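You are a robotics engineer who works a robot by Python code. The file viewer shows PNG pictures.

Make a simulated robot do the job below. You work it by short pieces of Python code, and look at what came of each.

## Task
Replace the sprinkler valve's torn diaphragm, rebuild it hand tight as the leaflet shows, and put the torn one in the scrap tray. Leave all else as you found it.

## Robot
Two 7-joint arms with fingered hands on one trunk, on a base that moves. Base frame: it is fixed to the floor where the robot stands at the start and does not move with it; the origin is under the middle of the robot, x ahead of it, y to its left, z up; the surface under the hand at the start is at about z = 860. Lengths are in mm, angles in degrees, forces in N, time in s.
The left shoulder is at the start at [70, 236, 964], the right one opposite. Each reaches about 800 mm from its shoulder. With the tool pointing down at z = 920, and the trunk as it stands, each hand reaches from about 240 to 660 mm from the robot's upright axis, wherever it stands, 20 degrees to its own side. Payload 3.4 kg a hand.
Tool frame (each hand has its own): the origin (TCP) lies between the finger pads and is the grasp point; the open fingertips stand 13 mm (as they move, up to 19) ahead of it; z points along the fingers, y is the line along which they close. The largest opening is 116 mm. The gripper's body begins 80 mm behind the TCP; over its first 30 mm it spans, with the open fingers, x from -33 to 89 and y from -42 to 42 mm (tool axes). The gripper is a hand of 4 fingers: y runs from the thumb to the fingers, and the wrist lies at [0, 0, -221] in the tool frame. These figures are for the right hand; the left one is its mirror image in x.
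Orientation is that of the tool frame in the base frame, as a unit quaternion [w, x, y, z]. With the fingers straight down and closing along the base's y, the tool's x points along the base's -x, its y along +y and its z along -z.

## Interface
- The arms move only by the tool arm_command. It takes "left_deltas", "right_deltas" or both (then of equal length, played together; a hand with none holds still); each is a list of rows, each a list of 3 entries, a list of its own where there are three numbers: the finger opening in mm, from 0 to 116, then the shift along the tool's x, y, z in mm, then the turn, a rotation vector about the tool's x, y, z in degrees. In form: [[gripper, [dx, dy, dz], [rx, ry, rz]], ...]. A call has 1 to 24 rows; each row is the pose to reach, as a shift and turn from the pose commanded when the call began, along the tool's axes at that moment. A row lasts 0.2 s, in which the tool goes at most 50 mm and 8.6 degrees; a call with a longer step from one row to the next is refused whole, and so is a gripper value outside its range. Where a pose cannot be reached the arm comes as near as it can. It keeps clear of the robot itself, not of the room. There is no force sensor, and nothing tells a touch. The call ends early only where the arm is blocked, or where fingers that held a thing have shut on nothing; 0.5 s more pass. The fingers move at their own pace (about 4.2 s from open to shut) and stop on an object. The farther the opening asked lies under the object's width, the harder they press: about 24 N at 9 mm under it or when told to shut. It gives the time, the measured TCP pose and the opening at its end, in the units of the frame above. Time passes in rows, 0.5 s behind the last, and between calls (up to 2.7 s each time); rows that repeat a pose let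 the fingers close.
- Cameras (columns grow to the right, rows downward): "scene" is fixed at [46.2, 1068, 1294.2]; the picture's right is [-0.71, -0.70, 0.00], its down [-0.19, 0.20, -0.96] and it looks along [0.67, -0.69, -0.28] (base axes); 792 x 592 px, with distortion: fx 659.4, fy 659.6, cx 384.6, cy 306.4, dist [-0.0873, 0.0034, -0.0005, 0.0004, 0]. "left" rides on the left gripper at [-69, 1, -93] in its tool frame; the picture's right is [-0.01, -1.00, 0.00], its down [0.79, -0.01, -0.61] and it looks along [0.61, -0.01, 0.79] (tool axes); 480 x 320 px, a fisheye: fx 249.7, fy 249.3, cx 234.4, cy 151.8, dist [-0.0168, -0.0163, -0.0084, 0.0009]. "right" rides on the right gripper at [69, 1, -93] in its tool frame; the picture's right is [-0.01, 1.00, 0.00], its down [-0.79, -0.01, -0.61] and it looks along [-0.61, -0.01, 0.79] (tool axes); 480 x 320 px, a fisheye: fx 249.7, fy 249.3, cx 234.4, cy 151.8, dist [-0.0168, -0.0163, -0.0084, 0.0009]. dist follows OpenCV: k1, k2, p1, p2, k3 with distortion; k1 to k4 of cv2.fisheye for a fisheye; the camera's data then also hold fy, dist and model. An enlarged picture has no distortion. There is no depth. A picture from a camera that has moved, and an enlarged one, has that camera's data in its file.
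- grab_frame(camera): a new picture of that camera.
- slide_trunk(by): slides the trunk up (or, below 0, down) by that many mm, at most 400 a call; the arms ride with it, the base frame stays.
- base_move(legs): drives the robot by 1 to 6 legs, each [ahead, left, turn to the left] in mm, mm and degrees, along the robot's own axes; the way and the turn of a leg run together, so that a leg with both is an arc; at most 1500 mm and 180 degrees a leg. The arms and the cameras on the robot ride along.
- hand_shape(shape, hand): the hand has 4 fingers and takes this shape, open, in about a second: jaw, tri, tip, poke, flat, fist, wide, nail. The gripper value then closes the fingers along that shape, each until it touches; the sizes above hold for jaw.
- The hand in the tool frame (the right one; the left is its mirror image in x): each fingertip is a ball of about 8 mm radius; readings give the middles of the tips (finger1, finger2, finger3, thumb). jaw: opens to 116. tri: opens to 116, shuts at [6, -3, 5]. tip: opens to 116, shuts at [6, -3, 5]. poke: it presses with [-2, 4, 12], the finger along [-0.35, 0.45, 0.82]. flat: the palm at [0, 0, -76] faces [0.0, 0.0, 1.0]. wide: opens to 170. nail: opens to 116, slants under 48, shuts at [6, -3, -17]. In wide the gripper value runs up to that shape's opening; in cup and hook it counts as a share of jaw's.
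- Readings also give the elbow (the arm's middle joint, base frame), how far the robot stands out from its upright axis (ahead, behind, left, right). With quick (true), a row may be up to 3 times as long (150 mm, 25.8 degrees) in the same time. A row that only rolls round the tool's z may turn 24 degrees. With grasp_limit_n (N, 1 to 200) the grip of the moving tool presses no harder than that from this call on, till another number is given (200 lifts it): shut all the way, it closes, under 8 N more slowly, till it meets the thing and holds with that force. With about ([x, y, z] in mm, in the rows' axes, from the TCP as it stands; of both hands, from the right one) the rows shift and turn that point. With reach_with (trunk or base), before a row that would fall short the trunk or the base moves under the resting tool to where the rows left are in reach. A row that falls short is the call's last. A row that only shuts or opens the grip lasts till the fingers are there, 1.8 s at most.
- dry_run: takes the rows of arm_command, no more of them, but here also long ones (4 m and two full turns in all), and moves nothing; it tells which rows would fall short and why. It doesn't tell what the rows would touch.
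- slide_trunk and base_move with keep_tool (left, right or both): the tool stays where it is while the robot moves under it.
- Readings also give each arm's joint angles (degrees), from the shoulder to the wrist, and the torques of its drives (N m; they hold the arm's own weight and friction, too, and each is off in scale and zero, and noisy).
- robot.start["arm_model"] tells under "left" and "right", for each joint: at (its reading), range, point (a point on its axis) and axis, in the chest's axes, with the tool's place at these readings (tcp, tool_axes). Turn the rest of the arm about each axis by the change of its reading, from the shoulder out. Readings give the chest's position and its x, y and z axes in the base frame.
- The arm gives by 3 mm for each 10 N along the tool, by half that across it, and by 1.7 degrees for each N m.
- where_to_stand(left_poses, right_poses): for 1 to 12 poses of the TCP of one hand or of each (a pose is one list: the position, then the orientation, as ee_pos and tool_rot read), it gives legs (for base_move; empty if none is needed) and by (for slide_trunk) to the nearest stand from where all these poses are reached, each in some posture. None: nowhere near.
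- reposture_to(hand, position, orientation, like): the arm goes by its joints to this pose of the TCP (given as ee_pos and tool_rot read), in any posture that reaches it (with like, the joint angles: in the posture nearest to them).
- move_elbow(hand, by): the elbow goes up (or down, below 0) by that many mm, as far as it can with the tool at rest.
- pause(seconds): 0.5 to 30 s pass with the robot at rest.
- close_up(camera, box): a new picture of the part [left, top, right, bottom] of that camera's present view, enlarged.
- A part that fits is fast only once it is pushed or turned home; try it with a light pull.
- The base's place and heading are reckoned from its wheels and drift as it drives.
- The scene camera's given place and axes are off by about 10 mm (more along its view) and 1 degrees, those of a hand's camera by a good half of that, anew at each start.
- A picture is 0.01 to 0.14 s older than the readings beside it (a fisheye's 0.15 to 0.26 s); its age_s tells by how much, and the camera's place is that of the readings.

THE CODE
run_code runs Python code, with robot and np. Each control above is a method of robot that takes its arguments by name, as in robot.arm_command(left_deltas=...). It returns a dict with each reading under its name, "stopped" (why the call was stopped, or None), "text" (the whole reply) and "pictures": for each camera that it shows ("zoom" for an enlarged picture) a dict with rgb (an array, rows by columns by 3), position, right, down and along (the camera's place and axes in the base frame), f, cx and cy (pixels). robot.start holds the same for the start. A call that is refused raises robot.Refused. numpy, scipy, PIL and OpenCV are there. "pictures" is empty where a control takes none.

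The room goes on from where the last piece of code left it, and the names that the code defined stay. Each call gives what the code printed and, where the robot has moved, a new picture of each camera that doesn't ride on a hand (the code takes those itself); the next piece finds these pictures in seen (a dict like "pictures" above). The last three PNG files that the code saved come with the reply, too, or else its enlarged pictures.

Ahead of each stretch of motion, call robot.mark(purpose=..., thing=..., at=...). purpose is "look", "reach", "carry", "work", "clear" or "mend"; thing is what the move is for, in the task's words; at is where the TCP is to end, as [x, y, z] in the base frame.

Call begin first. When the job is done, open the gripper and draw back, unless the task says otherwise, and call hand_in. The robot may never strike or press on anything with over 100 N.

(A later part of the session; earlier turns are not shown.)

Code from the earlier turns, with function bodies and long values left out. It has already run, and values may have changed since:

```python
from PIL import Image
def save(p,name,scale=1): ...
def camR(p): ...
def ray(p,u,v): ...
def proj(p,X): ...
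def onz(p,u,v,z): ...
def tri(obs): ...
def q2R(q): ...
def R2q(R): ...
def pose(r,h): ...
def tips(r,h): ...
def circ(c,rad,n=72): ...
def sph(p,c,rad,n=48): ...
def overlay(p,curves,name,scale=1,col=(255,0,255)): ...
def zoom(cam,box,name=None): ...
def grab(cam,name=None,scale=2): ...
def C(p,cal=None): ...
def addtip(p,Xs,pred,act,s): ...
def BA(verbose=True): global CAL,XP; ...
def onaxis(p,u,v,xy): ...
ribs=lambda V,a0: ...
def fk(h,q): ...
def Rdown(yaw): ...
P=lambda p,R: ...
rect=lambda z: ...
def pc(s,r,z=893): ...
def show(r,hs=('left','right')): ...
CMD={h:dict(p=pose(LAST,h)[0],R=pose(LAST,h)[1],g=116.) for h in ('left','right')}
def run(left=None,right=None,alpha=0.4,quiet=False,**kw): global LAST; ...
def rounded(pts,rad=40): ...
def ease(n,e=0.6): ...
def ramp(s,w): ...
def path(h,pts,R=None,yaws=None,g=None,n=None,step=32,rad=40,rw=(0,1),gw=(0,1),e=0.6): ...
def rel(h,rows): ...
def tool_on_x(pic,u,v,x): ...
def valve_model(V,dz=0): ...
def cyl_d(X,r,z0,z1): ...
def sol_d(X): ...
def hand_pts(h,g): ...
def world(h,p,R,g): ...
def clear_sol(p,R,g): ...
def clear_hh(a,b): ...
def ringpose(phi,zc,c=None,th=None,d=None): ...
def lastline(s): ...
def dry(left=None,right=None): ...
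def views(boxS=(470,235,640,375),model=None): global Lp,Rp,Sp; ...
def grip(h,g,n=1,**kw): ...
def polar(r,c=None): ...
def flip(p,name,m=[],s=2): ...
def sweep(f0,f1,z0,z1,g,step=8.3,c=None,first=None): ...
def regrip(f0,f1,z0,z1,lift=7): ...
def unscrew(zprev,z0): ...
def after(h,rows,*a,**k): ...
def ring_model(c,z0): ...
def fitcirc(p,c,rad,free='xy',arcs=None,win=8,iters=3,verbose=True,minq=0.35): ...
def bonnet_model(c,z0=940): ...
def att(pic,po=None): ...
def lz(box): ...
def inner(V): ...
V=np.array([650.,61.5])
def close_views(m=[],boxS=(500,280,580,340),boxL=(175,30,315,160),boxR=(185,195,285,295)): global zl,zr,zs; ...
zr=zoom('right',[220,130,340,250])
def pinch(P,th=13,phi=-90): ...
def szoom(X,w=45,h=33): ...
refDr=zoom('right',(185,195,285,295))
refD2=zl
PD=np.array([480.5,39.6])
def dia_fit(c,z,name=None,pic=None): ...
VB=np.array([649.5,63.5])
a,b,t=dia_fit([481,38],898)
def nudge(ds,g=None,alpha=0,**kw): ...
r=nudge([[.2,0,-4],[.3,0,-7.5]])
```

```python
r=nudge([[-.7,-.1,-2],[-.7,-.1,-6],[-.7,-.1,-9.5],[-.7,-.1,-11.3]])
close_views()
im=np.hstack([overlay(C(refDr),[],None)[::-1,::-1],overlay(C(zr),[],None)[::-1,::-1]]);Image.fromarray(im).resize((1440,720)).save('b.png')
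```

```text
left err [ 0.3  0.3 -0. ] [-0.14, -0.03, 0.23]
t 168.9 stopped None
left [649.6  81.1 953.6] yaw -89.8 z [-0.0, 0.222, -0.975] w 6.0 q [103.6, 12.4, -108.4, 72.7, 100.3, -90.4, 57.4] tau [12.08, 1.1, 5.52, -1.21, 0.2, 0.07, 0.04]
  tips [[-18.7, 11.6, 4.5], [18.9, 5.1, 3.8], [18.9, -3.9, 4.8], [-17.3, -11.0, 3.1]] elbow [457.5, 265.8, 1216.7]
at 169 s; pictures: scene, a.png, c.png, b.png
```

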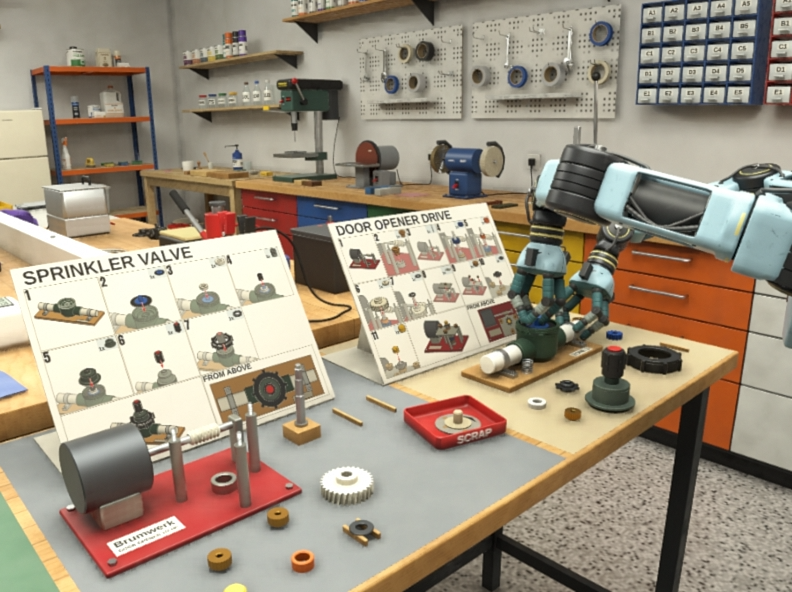

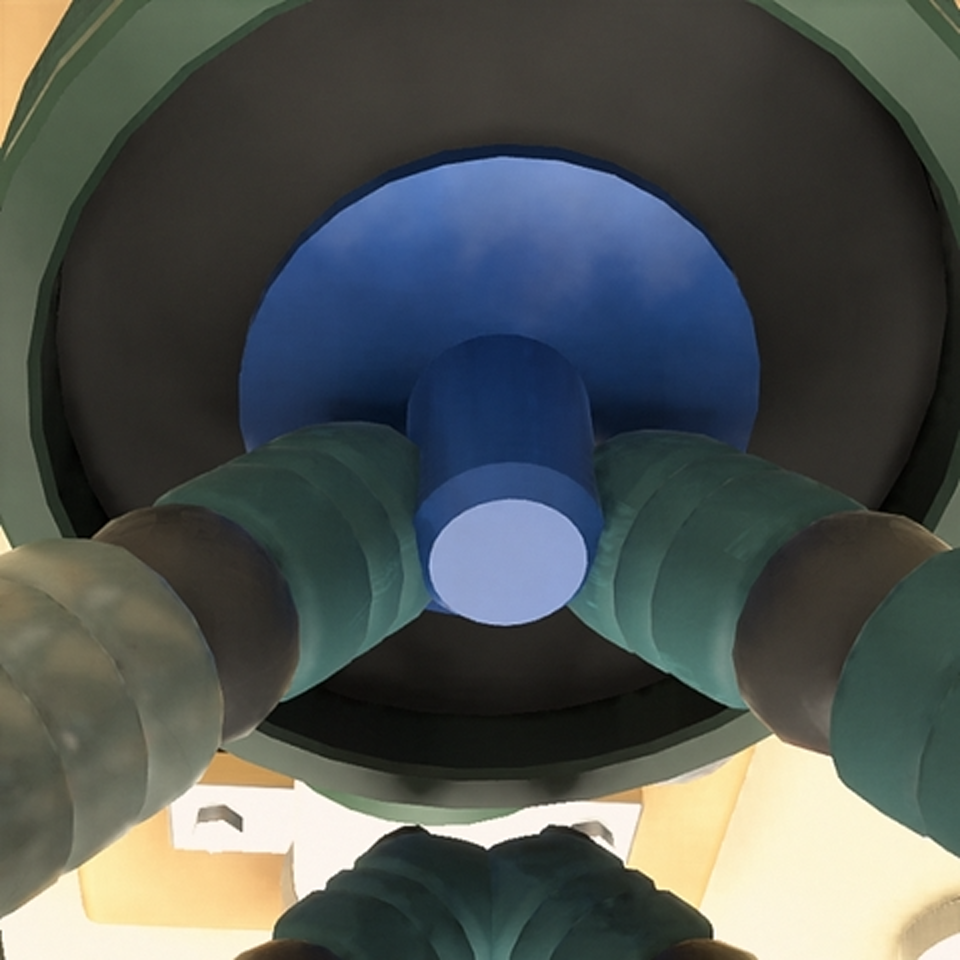

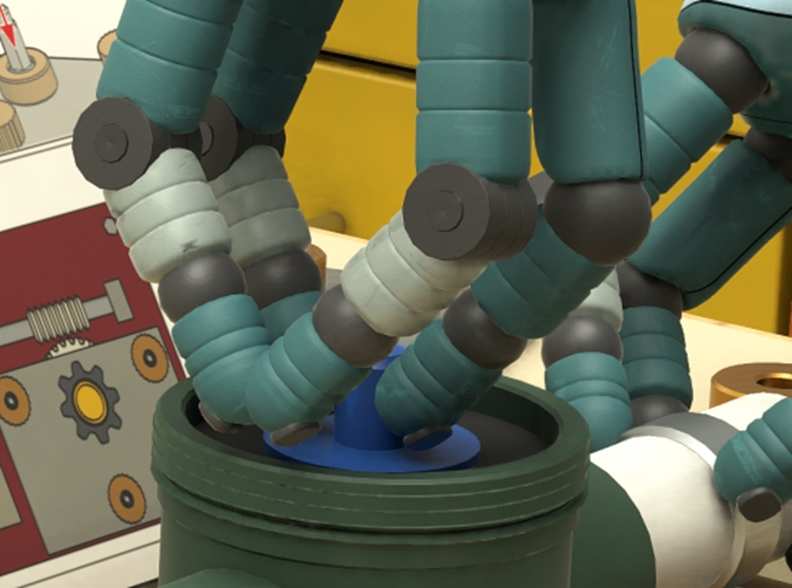

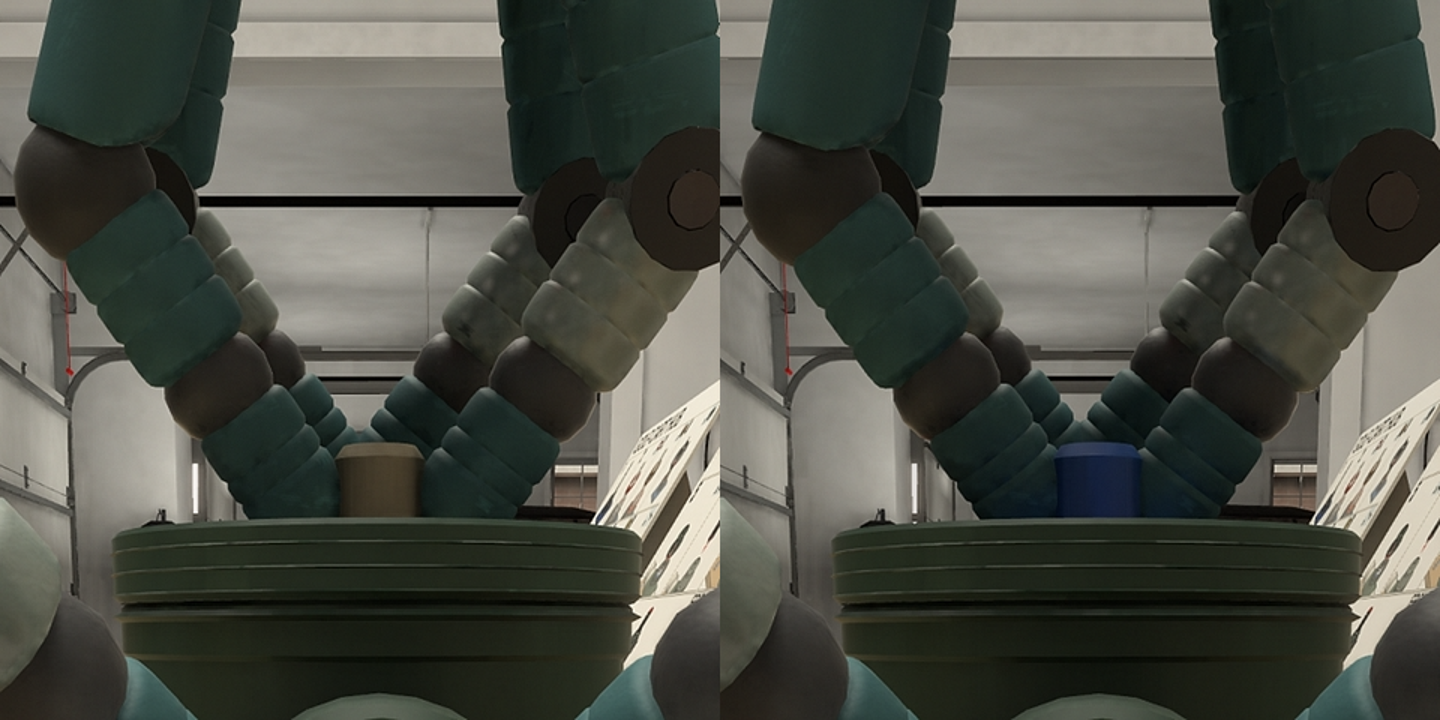

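```python
robot.mark(purpose='clear',thing='new diaphragm',at=CMD['left']['p'].tolist())
r=grip('left',27)
t=np.array(r['left_fingertips'])
if t[0,1]-t[3,1]-16>19:
    PW=np.array([545.3,225.4]);T,R5=pinch([*PW,881],th=5);c=CMD['left']
    robot.mark(purpose='reach',thing='washer',at=pinch([*PW,869],th=5)[0].tolist())
    r=run(path('left',[[*c['p'][:2],1000],[T[0],T[1],965],T],R=R5,g=38,n=13,rad=[22,50],gw=(.15,.5),rw=(.2,.8)),alpha=0.1)
    zl=lz((175,30,315,160))
    fw=fitcirc(zl,[*PW,866.6],15,'xyz',arcs=[(-180,0),(20,160)],win=14,iters=4);overlay(zl,[circ(fw[:3],15)],'a.png',2)
    save(zoom('scene',[505,295,575,345]),'b.png')
```

```text
left err [ 0.3  0.1 -0.4] [-0.14, -0.01, 0.07]
t 170.5 stopped None
left [649.6  80.9 953.2] yaw -89.9 z [-0.0, 0.222, -0.975] w 29.6 q [103.5, 12.4, -108.4, 72.7, 100.4, -90.4, 57.4] tau [12.82, 1.25, 5.61, -1.6, 0.03, -0.05, 0.06]
  tips [[-18.8, 22.0, 4.2], [19.1, 21.8, 4.1], [19.5, -22.2, 3.8], [-17.9, -21.6, 3.8]] elbow [457.5, 265.8, 1216.7]
left err [-0.1 -0.  -0.8] [0.02, 0.16, 0.09]
t 174.7 stopped None
left [545.2 243.9 886.3] yaw -89.9 z [-0.003, 0.088, -0.996] w 39.1 q [105.2, 57.2, -117.3, 115.6, 88.5, -77.8, 57.2] tau [8.86, -0.93, 5.93, -0.24, 0.1, 0.01, 0.08]
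  tips [[-19.8, 26.2, 4.6], [18.9, 26.3, 4.0], [18.9, -27.4, 5.5], [-17.8, -26.7, 3.9]] elbow [355.3, 451.4, 1194.2]
fit [544.95, 225.36, 866.5, 15.0] n 107 / 107 med res 0.04
at 175 s; pictures: scene, a.png, b.png
```

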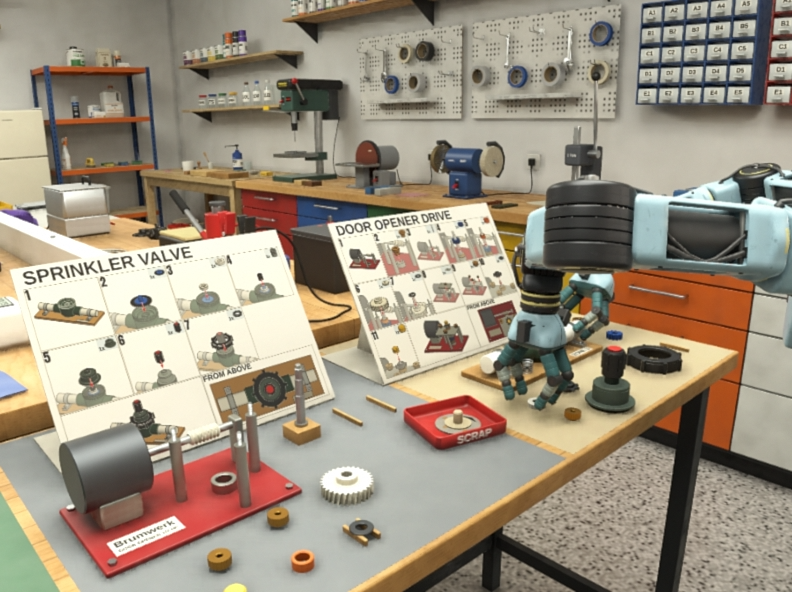

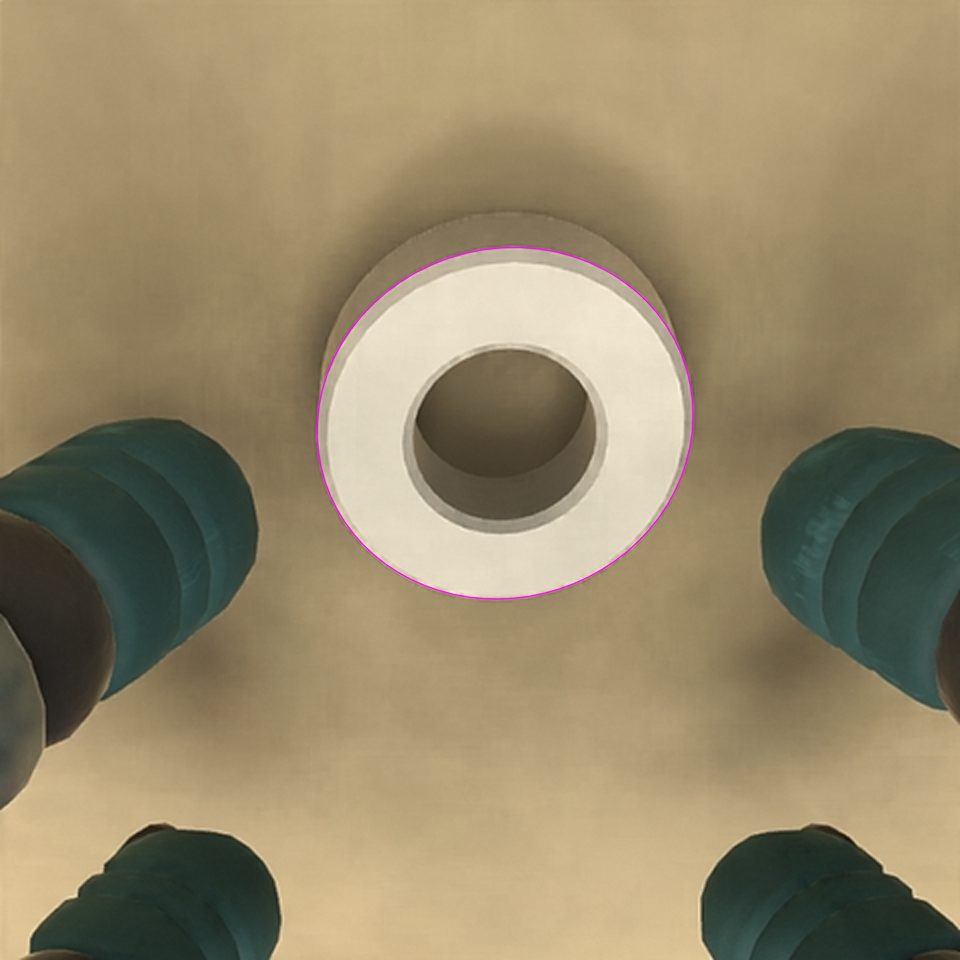

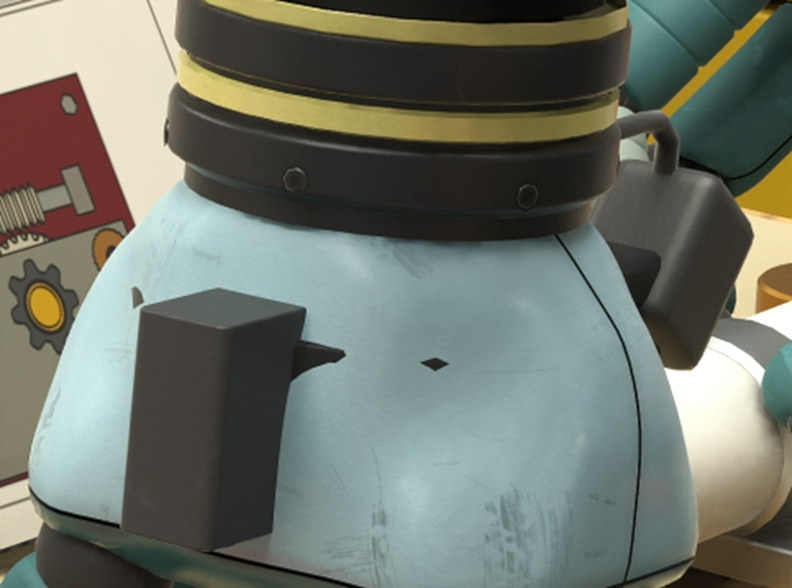

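```python
PW=np.array([545.,225.1])
rows=[(*pinch([*PW,z],th=5),38) for z in (874.5,870,868)]+[(*pinch([*PW,868],th=5),8)]
r=run(rows,alpha=0)
def wash_fit(c,z,name='a.png'):
    global zl
    zl=lz((175,30,315,160))
    f=fitcirc(zl,[*c,z],15,'xyz',arcs=[(-160,-20),(30,150)],win=10,iters=4);overlay(zl,[circ(f[:3],15)],name,2)
    p,R=zl['tcp'];print('pinch at',p+R@[-19,0,4.5]);return f
fw=wash_fit(PW,866.5)
save(szoom([*PW,880]),'c.png')
```

```text
left err [ 1.7 -1.1  5.4] [-0.3, -0.17, 0.24]
t 176.8 stopped None
left [546.7 242.5 879.5] yaw -89.8 z [0.003, 0.082, -0.997] w 20.2 q [103.9, 57.0, -117.4, 115.1, 87.5, -76.4, 57.3] tau [4.85, -0.49, 2.35, 0.21, 0.4, 0.02, -0.02]
  tips [[-18.6, 14.3, 2.2], [19.2, 6.3, 0.2], [19.2, -5.1, -0.1], [-18.9, -13.0, 1.5]] elbow [357.8, 451.3, 1190.4]
fit [544.91, 224.91, 866.03, 15.0] n 77 / 87 med res 0.85
pinch at [545.  225.1 868. ]
at 177 s; pictures: scene, a.png, c.png
```

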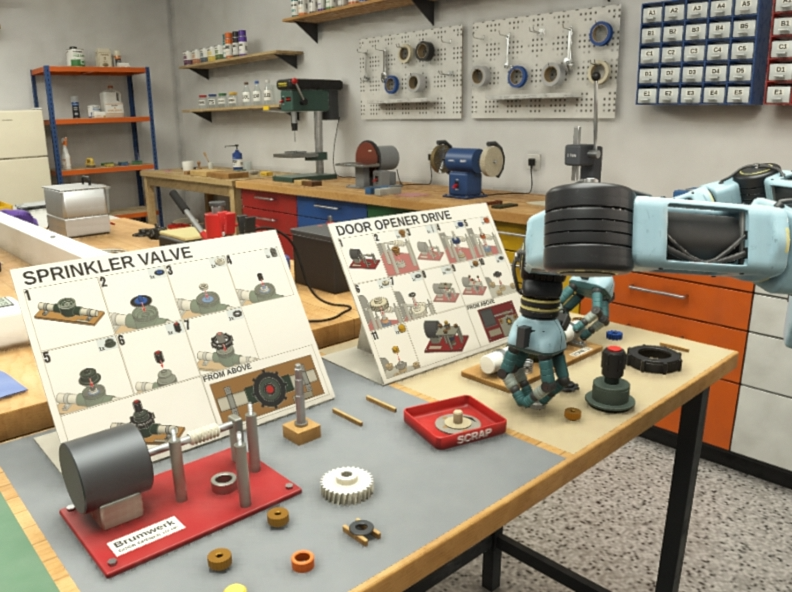

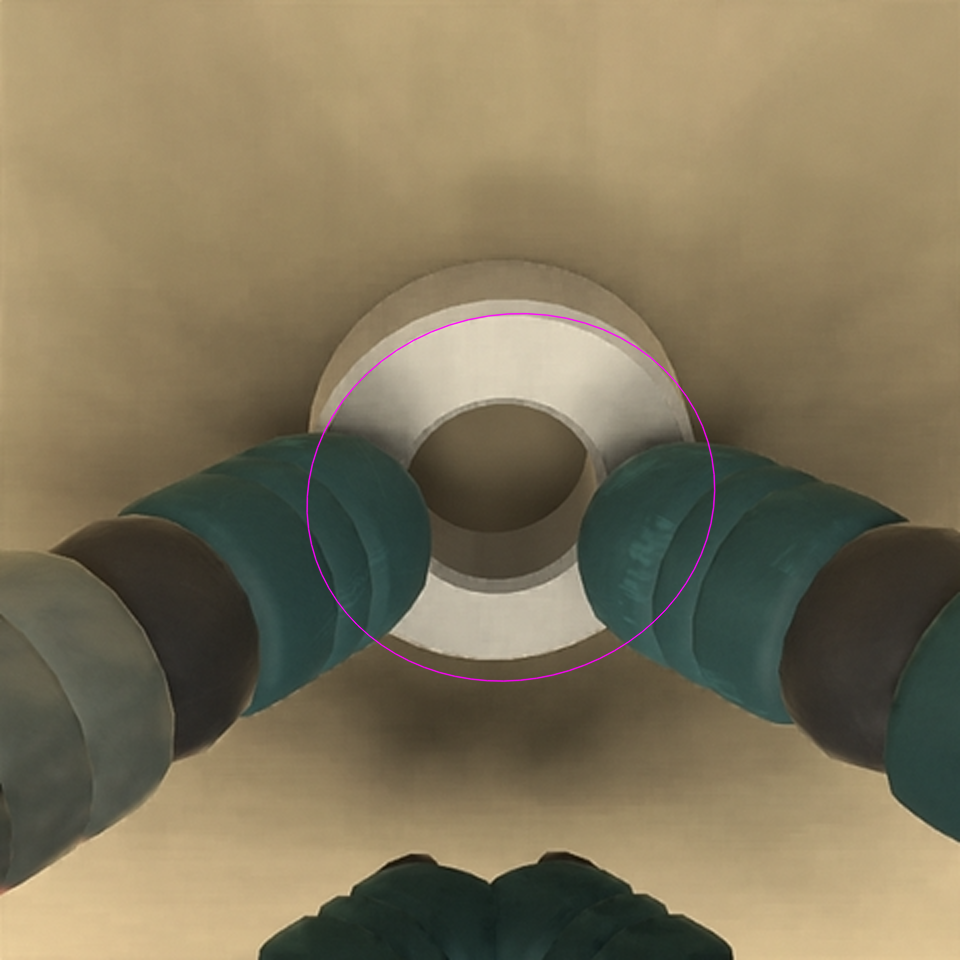

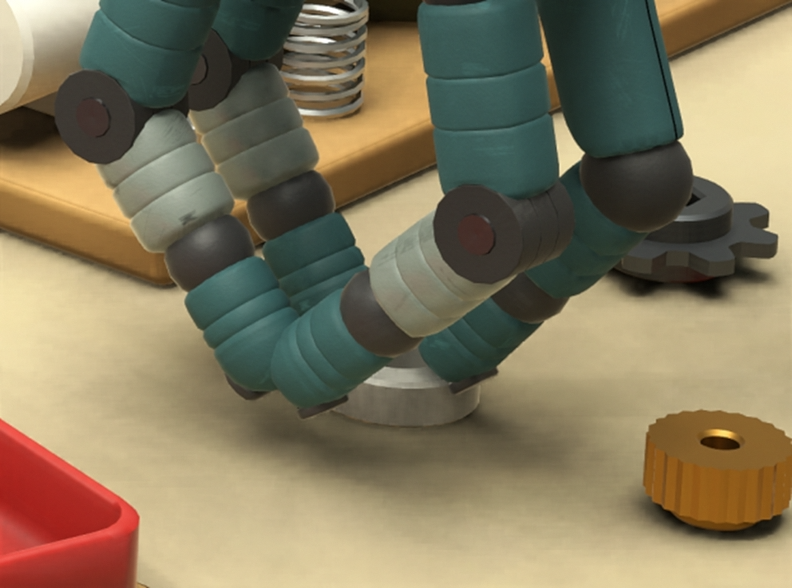

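```python
T,R0v=pinch([*PW,897],th=0)
robot.mark(purpose='mend',thing='washer',at=T.tolist())
r=run(path('left',[T],R=R0v,g=30,n=3),alpha=0,quiet=True)
r=robot.hand_shape(shape='nail',hand='left');LAST=r;CMD['left']['g']=116.
r=grip('left',40,n=6)
Lp=att(grab('left'));save(Lp,'a.png',2);save(szoom([*PW,900],60,45),'c.png')
```

```text
left err [ 0.7 -0.8 -0.8] [0.32, 0.16, -0.0]
left err [ 0.7 -0.2 -0.1] [0.32, 0.16, -0.0]
t 182.6 stopped None
left [545.7 243.9 901.4] yaw -90.0 z [-0.003, 0.006, -1.0] w 38.7 q [105.5, 61.2, -114.7, 116.1, 91.8, -77.1, 53.4] tau [8.5, -1.0, 6.1, -0.28, 0.13, 0.09, 0.07]
  tips [[-18.7, 25.4, -15.5], [18.5, 26.6, -16.0], [19.7, -26.8, -16.1], [-18.8, -26.6, -16.2]] elbow [344.9, 461.3, 1192.9]
at 183 s; pictures: scene, a.png, c.png
```

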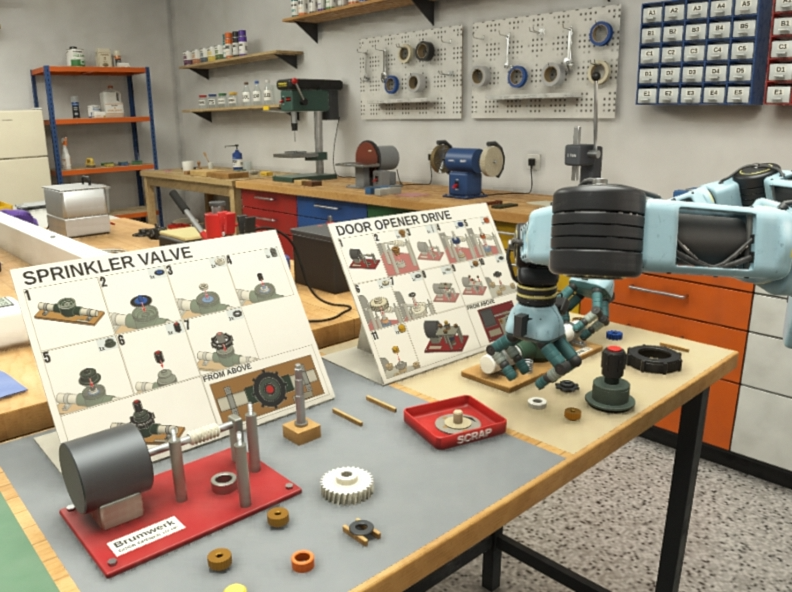

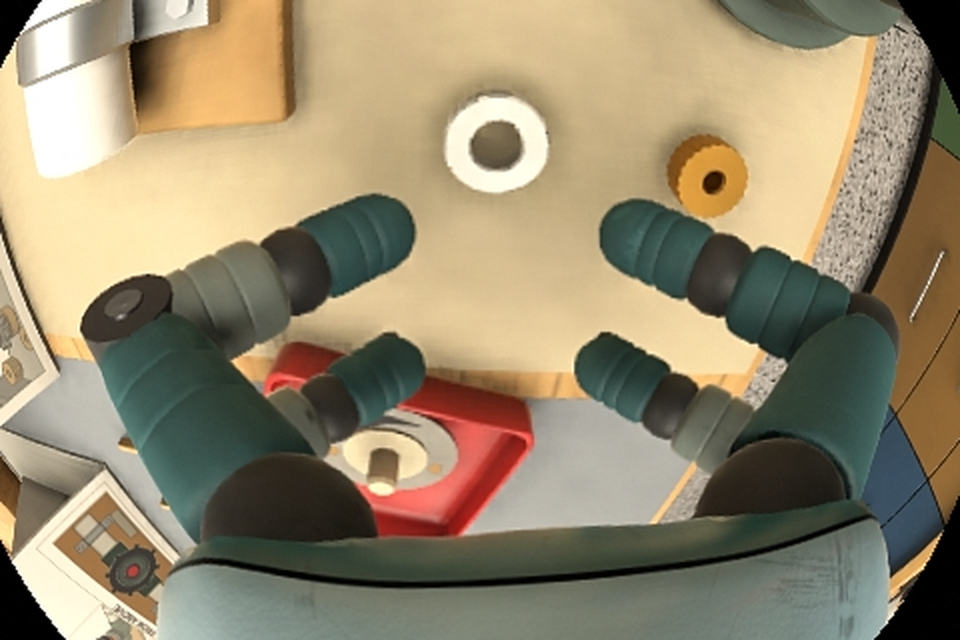

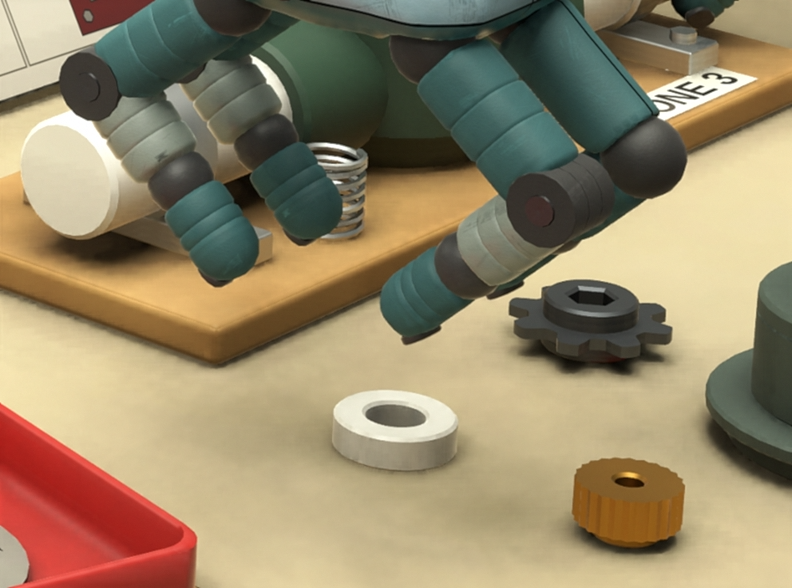

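```python
zl=lz((195,20,300,125));fw=fitcirc(zl,[*PW,866.6],15,'xyz',win=14,iters=4)
PW=fw[:2].copy()
def npinch(P,th=0):
    R=pinch(P,th)[1];return np.array(P,float)-R@[-19,0,-16],R
robot.mark(purpose='reach',thing='washer',at=npinch([*PW,868.6])[0].tolist())
rows=[(*npinch([*PW,z]),40) for z in (906,891,878,871.5,868.6)]
r=run(rows,alpha=0)
zl=lz((175,50,315,180));f=fitcirc(zl,[*PW,866.6],15,'xyz',arcs=[(-160,-20),(30,150)],win=10,iters=4)
overlay(zl,[circ(f[:3],15)],'a.png',2);save(szoom([*PW,880]),'c.png')
```

```text
fit [544.79, 224.98, 866.18, 15.0] n 120 / 120 med res 0.03
left err [ 1.6 -0.3  1.3] [0.24, 0.08, -0.0]
t 184.2 stopped None
left [546.4 243.7 853.9] yaw -90.0 z [-0.001, 0.004, -1.0] w 38.6 q [102.3, 59.0, -119.5, 114.2, 87.9, -70.3, 54.2] tau [7.79, -0.46, 5.4, 0.43, 0.25, 0.16, 0.06]
  tips [[-18.7, 25.4, -15.5], [18.5, 26.6, -16.0], [19.7, -26.8, -16.1], [-18.8, -26.6, -16.2]] elbow [352.7, 457.1, 1179.9]
fit [544.25, 224.5, 865.36, 15.0] n 87 / 87 med res 0.05
at 184 s; pictures: scene, a.png, c.png
```

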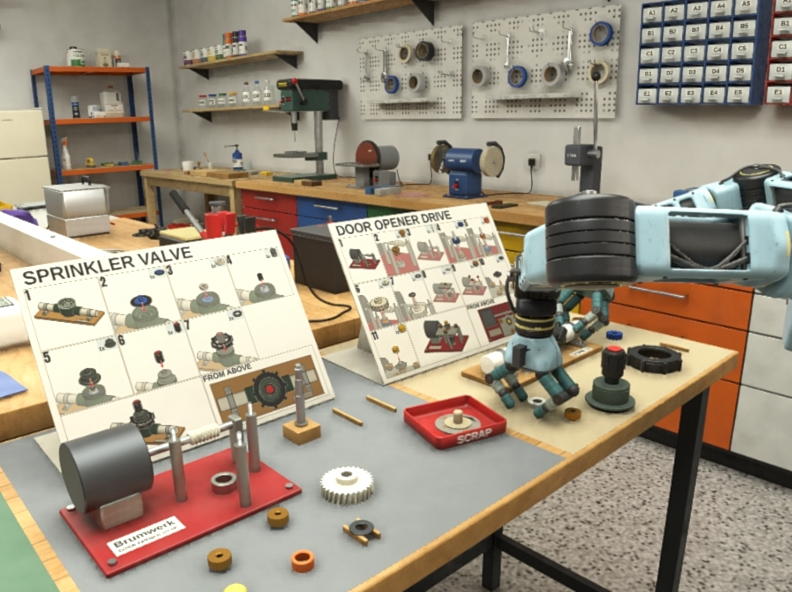

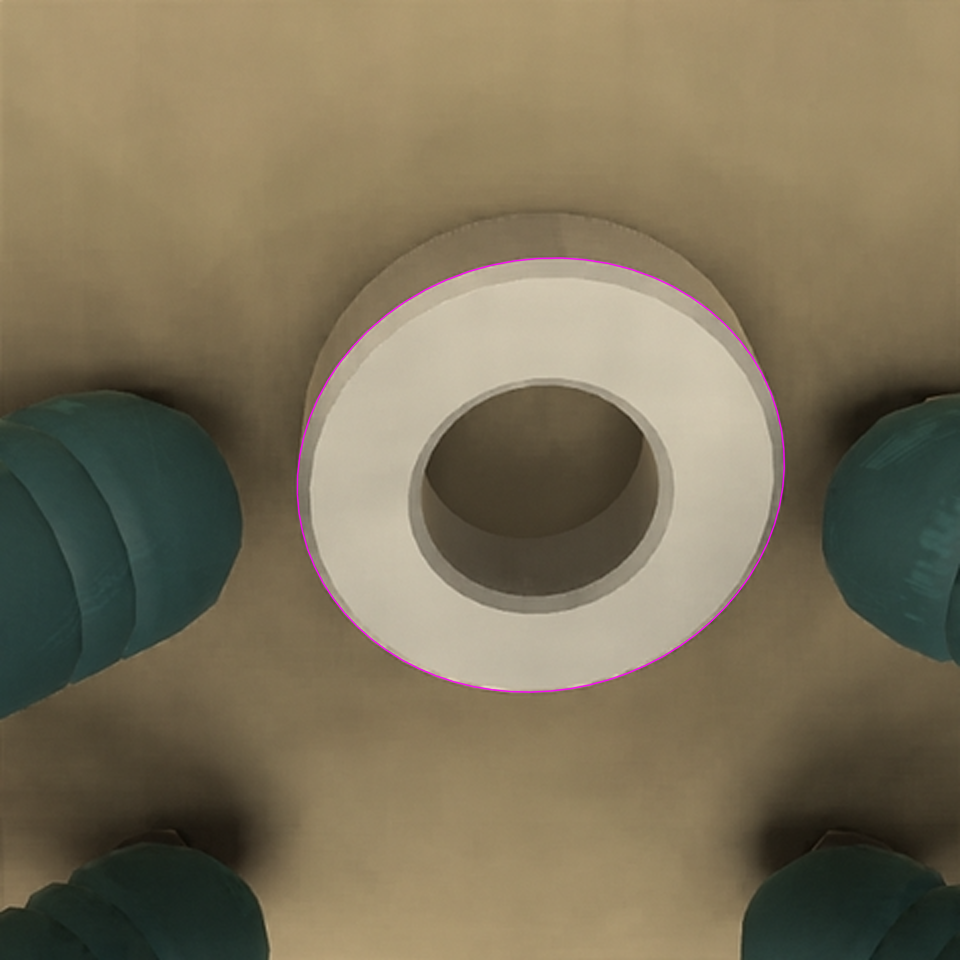

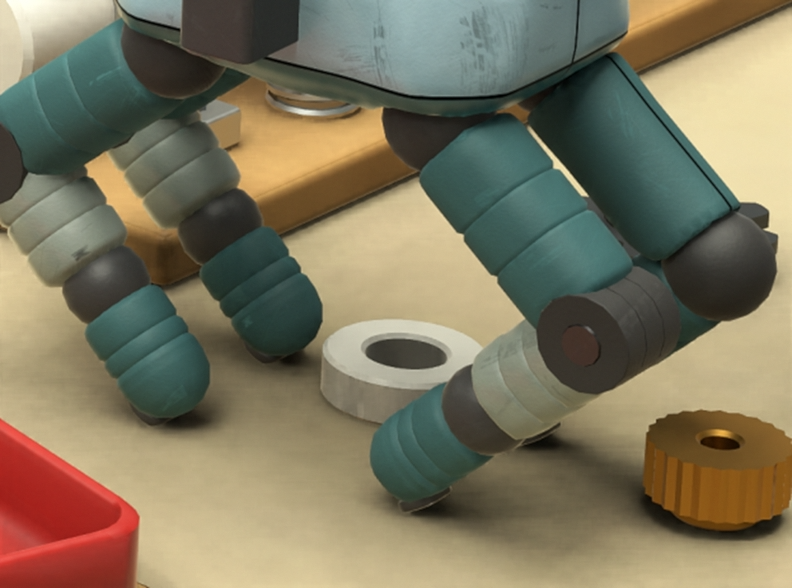

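```python
r=grip('left',0,grasp_limit_n=5)
zl=lz((175,50,315,180));f=fitcirc(zl,[*f[:3]],15,'xyz',arcs=[(-160,-20),(40,140)],win=10,iters=4)
overlay(zl,[circ(f[:3],15)],'a.png',2);save(szoom([*PW,880]),'c.png')
```

```text
left err [ 0.8 -0.9  0.1] [0.32, 0.16, -0.0]
t 186.5 stopped None
left [545.6 243.1 852.7] yaw -90.0 z [-0.003, 0.006, -1.0] w 16.0 q [102.2, 58.9, -119.5, 114.2, 87.9, -70.3, 54.2] tau [8.7, -0.67, 5.84, -0.1, 0.12, 0.07, 0.07]
  tips [[-19.7, 20.8, -16.5], [18.9, 6.3, -17.8], [18.5, -6.2, -18.4], [-18.6, -20.4, -17.3]] elbow [352.7, 457.1, 1179.9]
fit [544.97, 224.74, 866.4, 15.0] n 81 / 81 med res 0.22
at 186 s; pictures: scene, a.png, c.png
```

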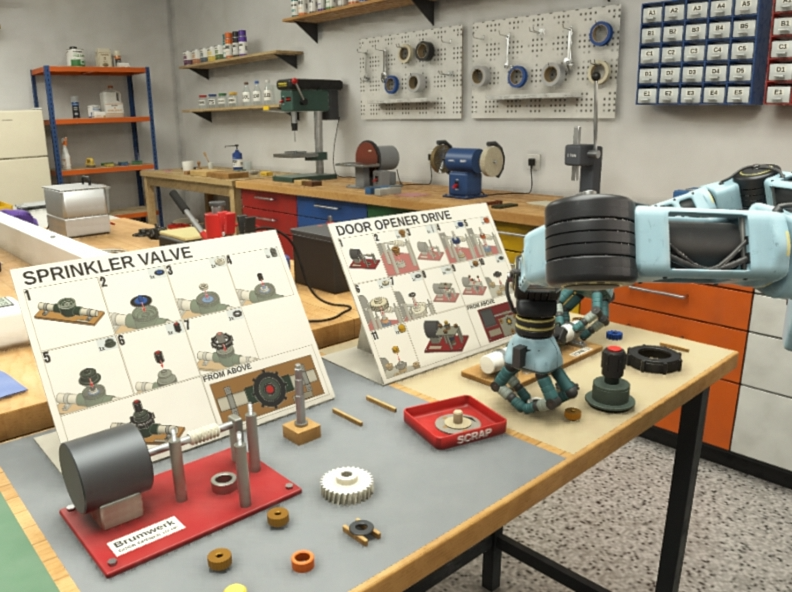

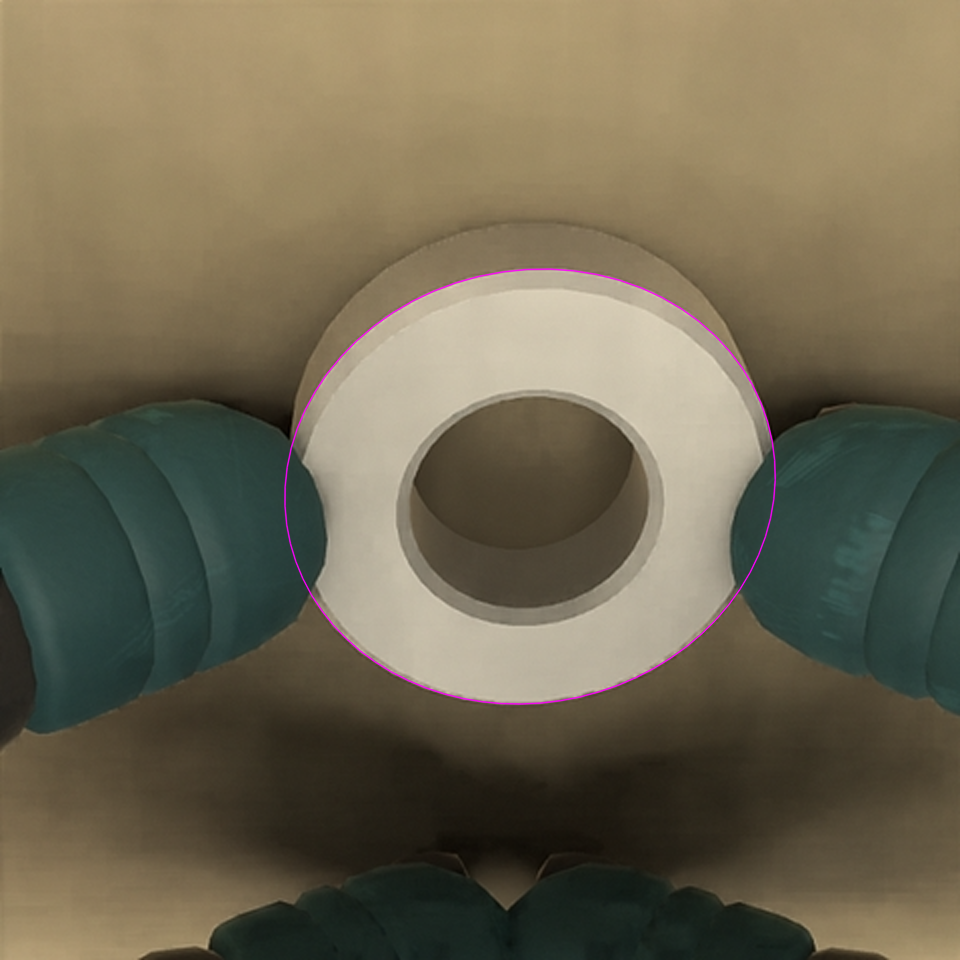

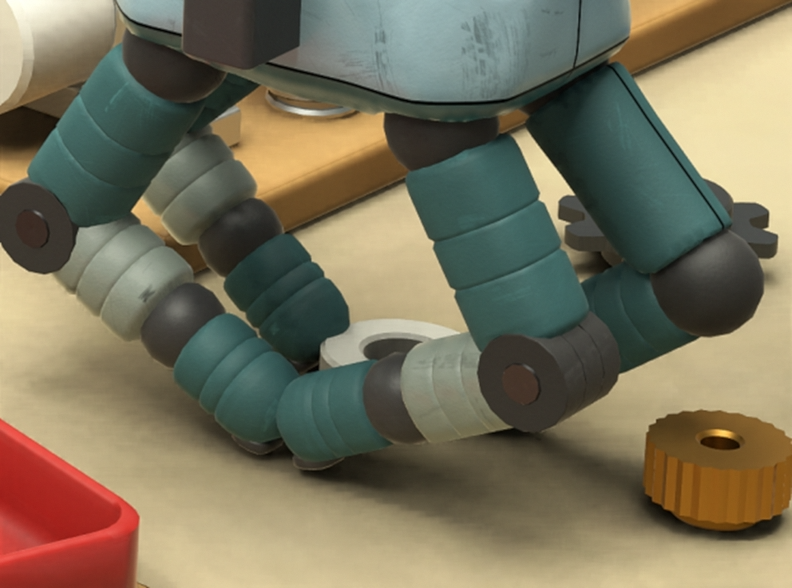

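```python
robot.mark(purpose='carry',thing='washer onto the diaphragm stem',at=npinch([*V,946])[0].tolist())
r=nudge([[0,0,8],[0,0,16]])
def wfit(guess,name='a.png'):
    global zl
    zl=lz((175,50,315,180));f=fitcirc(zl,guess,15,'xyz',arcs=[(-160,-20),(40,140)],win=10,iters=4)
    overlay(zl,[circ(f[:3],15)],name,2);p,R=zl['tcp'];print('rel',f[:3]-(p+R@[-19,0,-16]));return f
f=wfit(f[:3]+[0,0,16]);save(szoom([*PW,885]),'c.png')
```

```text
left err [ 0.5 -1.1  0.2] [0.32, 0.16, -0.0]
t 187.5 stopped None
left [545.3 242.9 868.8] yaw -90.0 z [-0.003, 0.006, -1.0] w 16.0 q [103.8, 59.8, -118.2, 115.2, 89.3, -72.6, 54.0] tau [9.08, -1.16, 6.27, -0.34, 0.2, -0.01, 0.11]
  tips [[-19.7, 20.8, -16.5], [18.9, 6.3, -17.8], [18.5, -6.2, -18.4], [-18.6, -20.4, -17.3]] elbow [348.2, 457.6, 1184.0]
fit [545.06, 224.67, 882.22, 15.0] n 81 / 81 med res 0.20
rel [ 0.3 -0.3 -2.4]
at 188 s; pictures: scene, a.png, c.png
```

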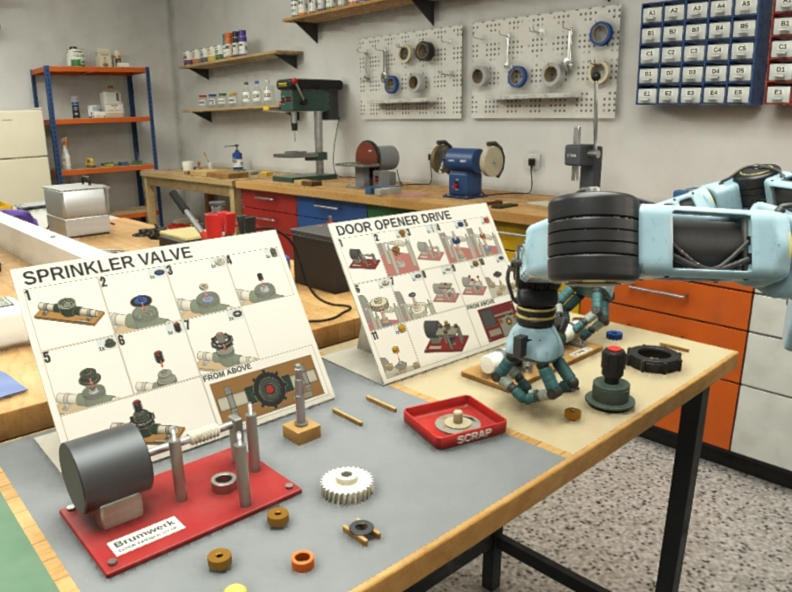

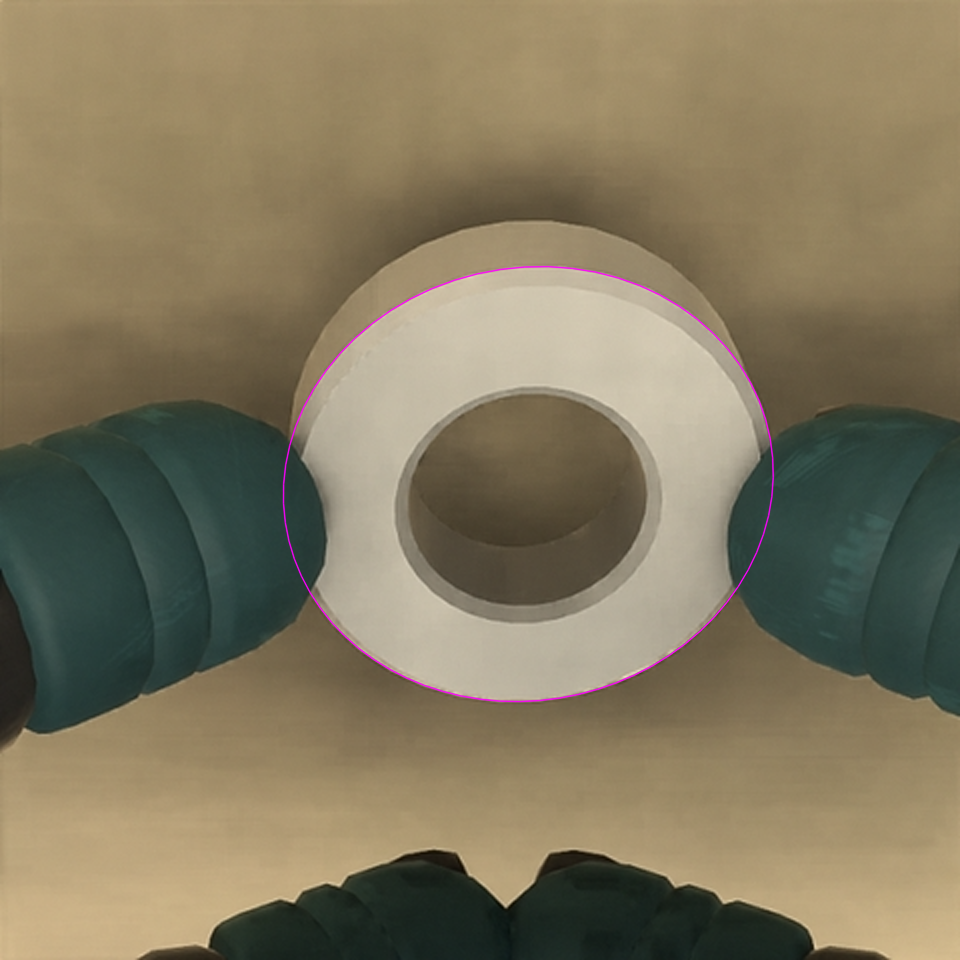

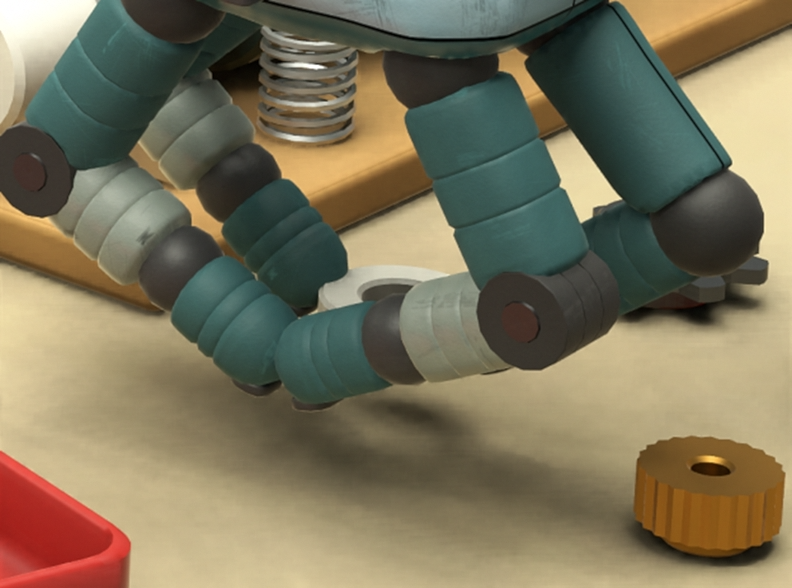

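```python
VS=np.array([649.5,62.]);T,_=npinch([*VS,967]);c=CMD['left']
r=run(path('left',[[*c['p'][:2],955],[T[0],T[1],975],T],n=13,rad=[45,18]),alpha=0)
f=wfit(np.array([*VS,967])+[.3,-.3,-2.4])
zr=zoom('right',(185,195,285,295));flip(zr,'b.png');zs=zoom('scene',(500,280,580,340));save(zs,'c.png')
zl2=lz((160,20,330,190));fp=fitcirc(zl2,[*VS,933.4],20,'xyz',arcs=[(-170,-10)],win=10)
overlay(zl2,[circ(f[:3],15),circ(fp[:3],20),circ([*fp[:2],fp[2]+18],5.55)],'a.png',2)
```

```text
left err [-1.2 -0.4 -0.4] [0.32, 0.16, -0.0]
t 190.8 stopped None
left [648.3  80.6 950.6] yaw -90.0 z [-0.003, 0.006, -1.0] w 16.0 q [103.0, 21.7, -106.3, 79.4, 104.0, -81.5, 55.1] tau [12.27, 1.09, 6.09, -1.13, 0.09, 0.14, 0.1]
  tips [[-18.8, 19.4, -17.9], [18.9, 6.3, -17.8], [18.5, -6.2, -18.4], [-18.6, -20.4, -17.3]] elbow [448.4, 311.0, 1212.7]
fit [649.55, 61.69, 964.81, 15.0] n 58 / 81 med res 0.85
rel [ 0.  -0.3 -2.2]
fit [651.05, 61.78, 932.8, 20.0] n 54 / 54 med res 0.14
at 191 s; pictures: scene, b.png, c.png, a.png
```

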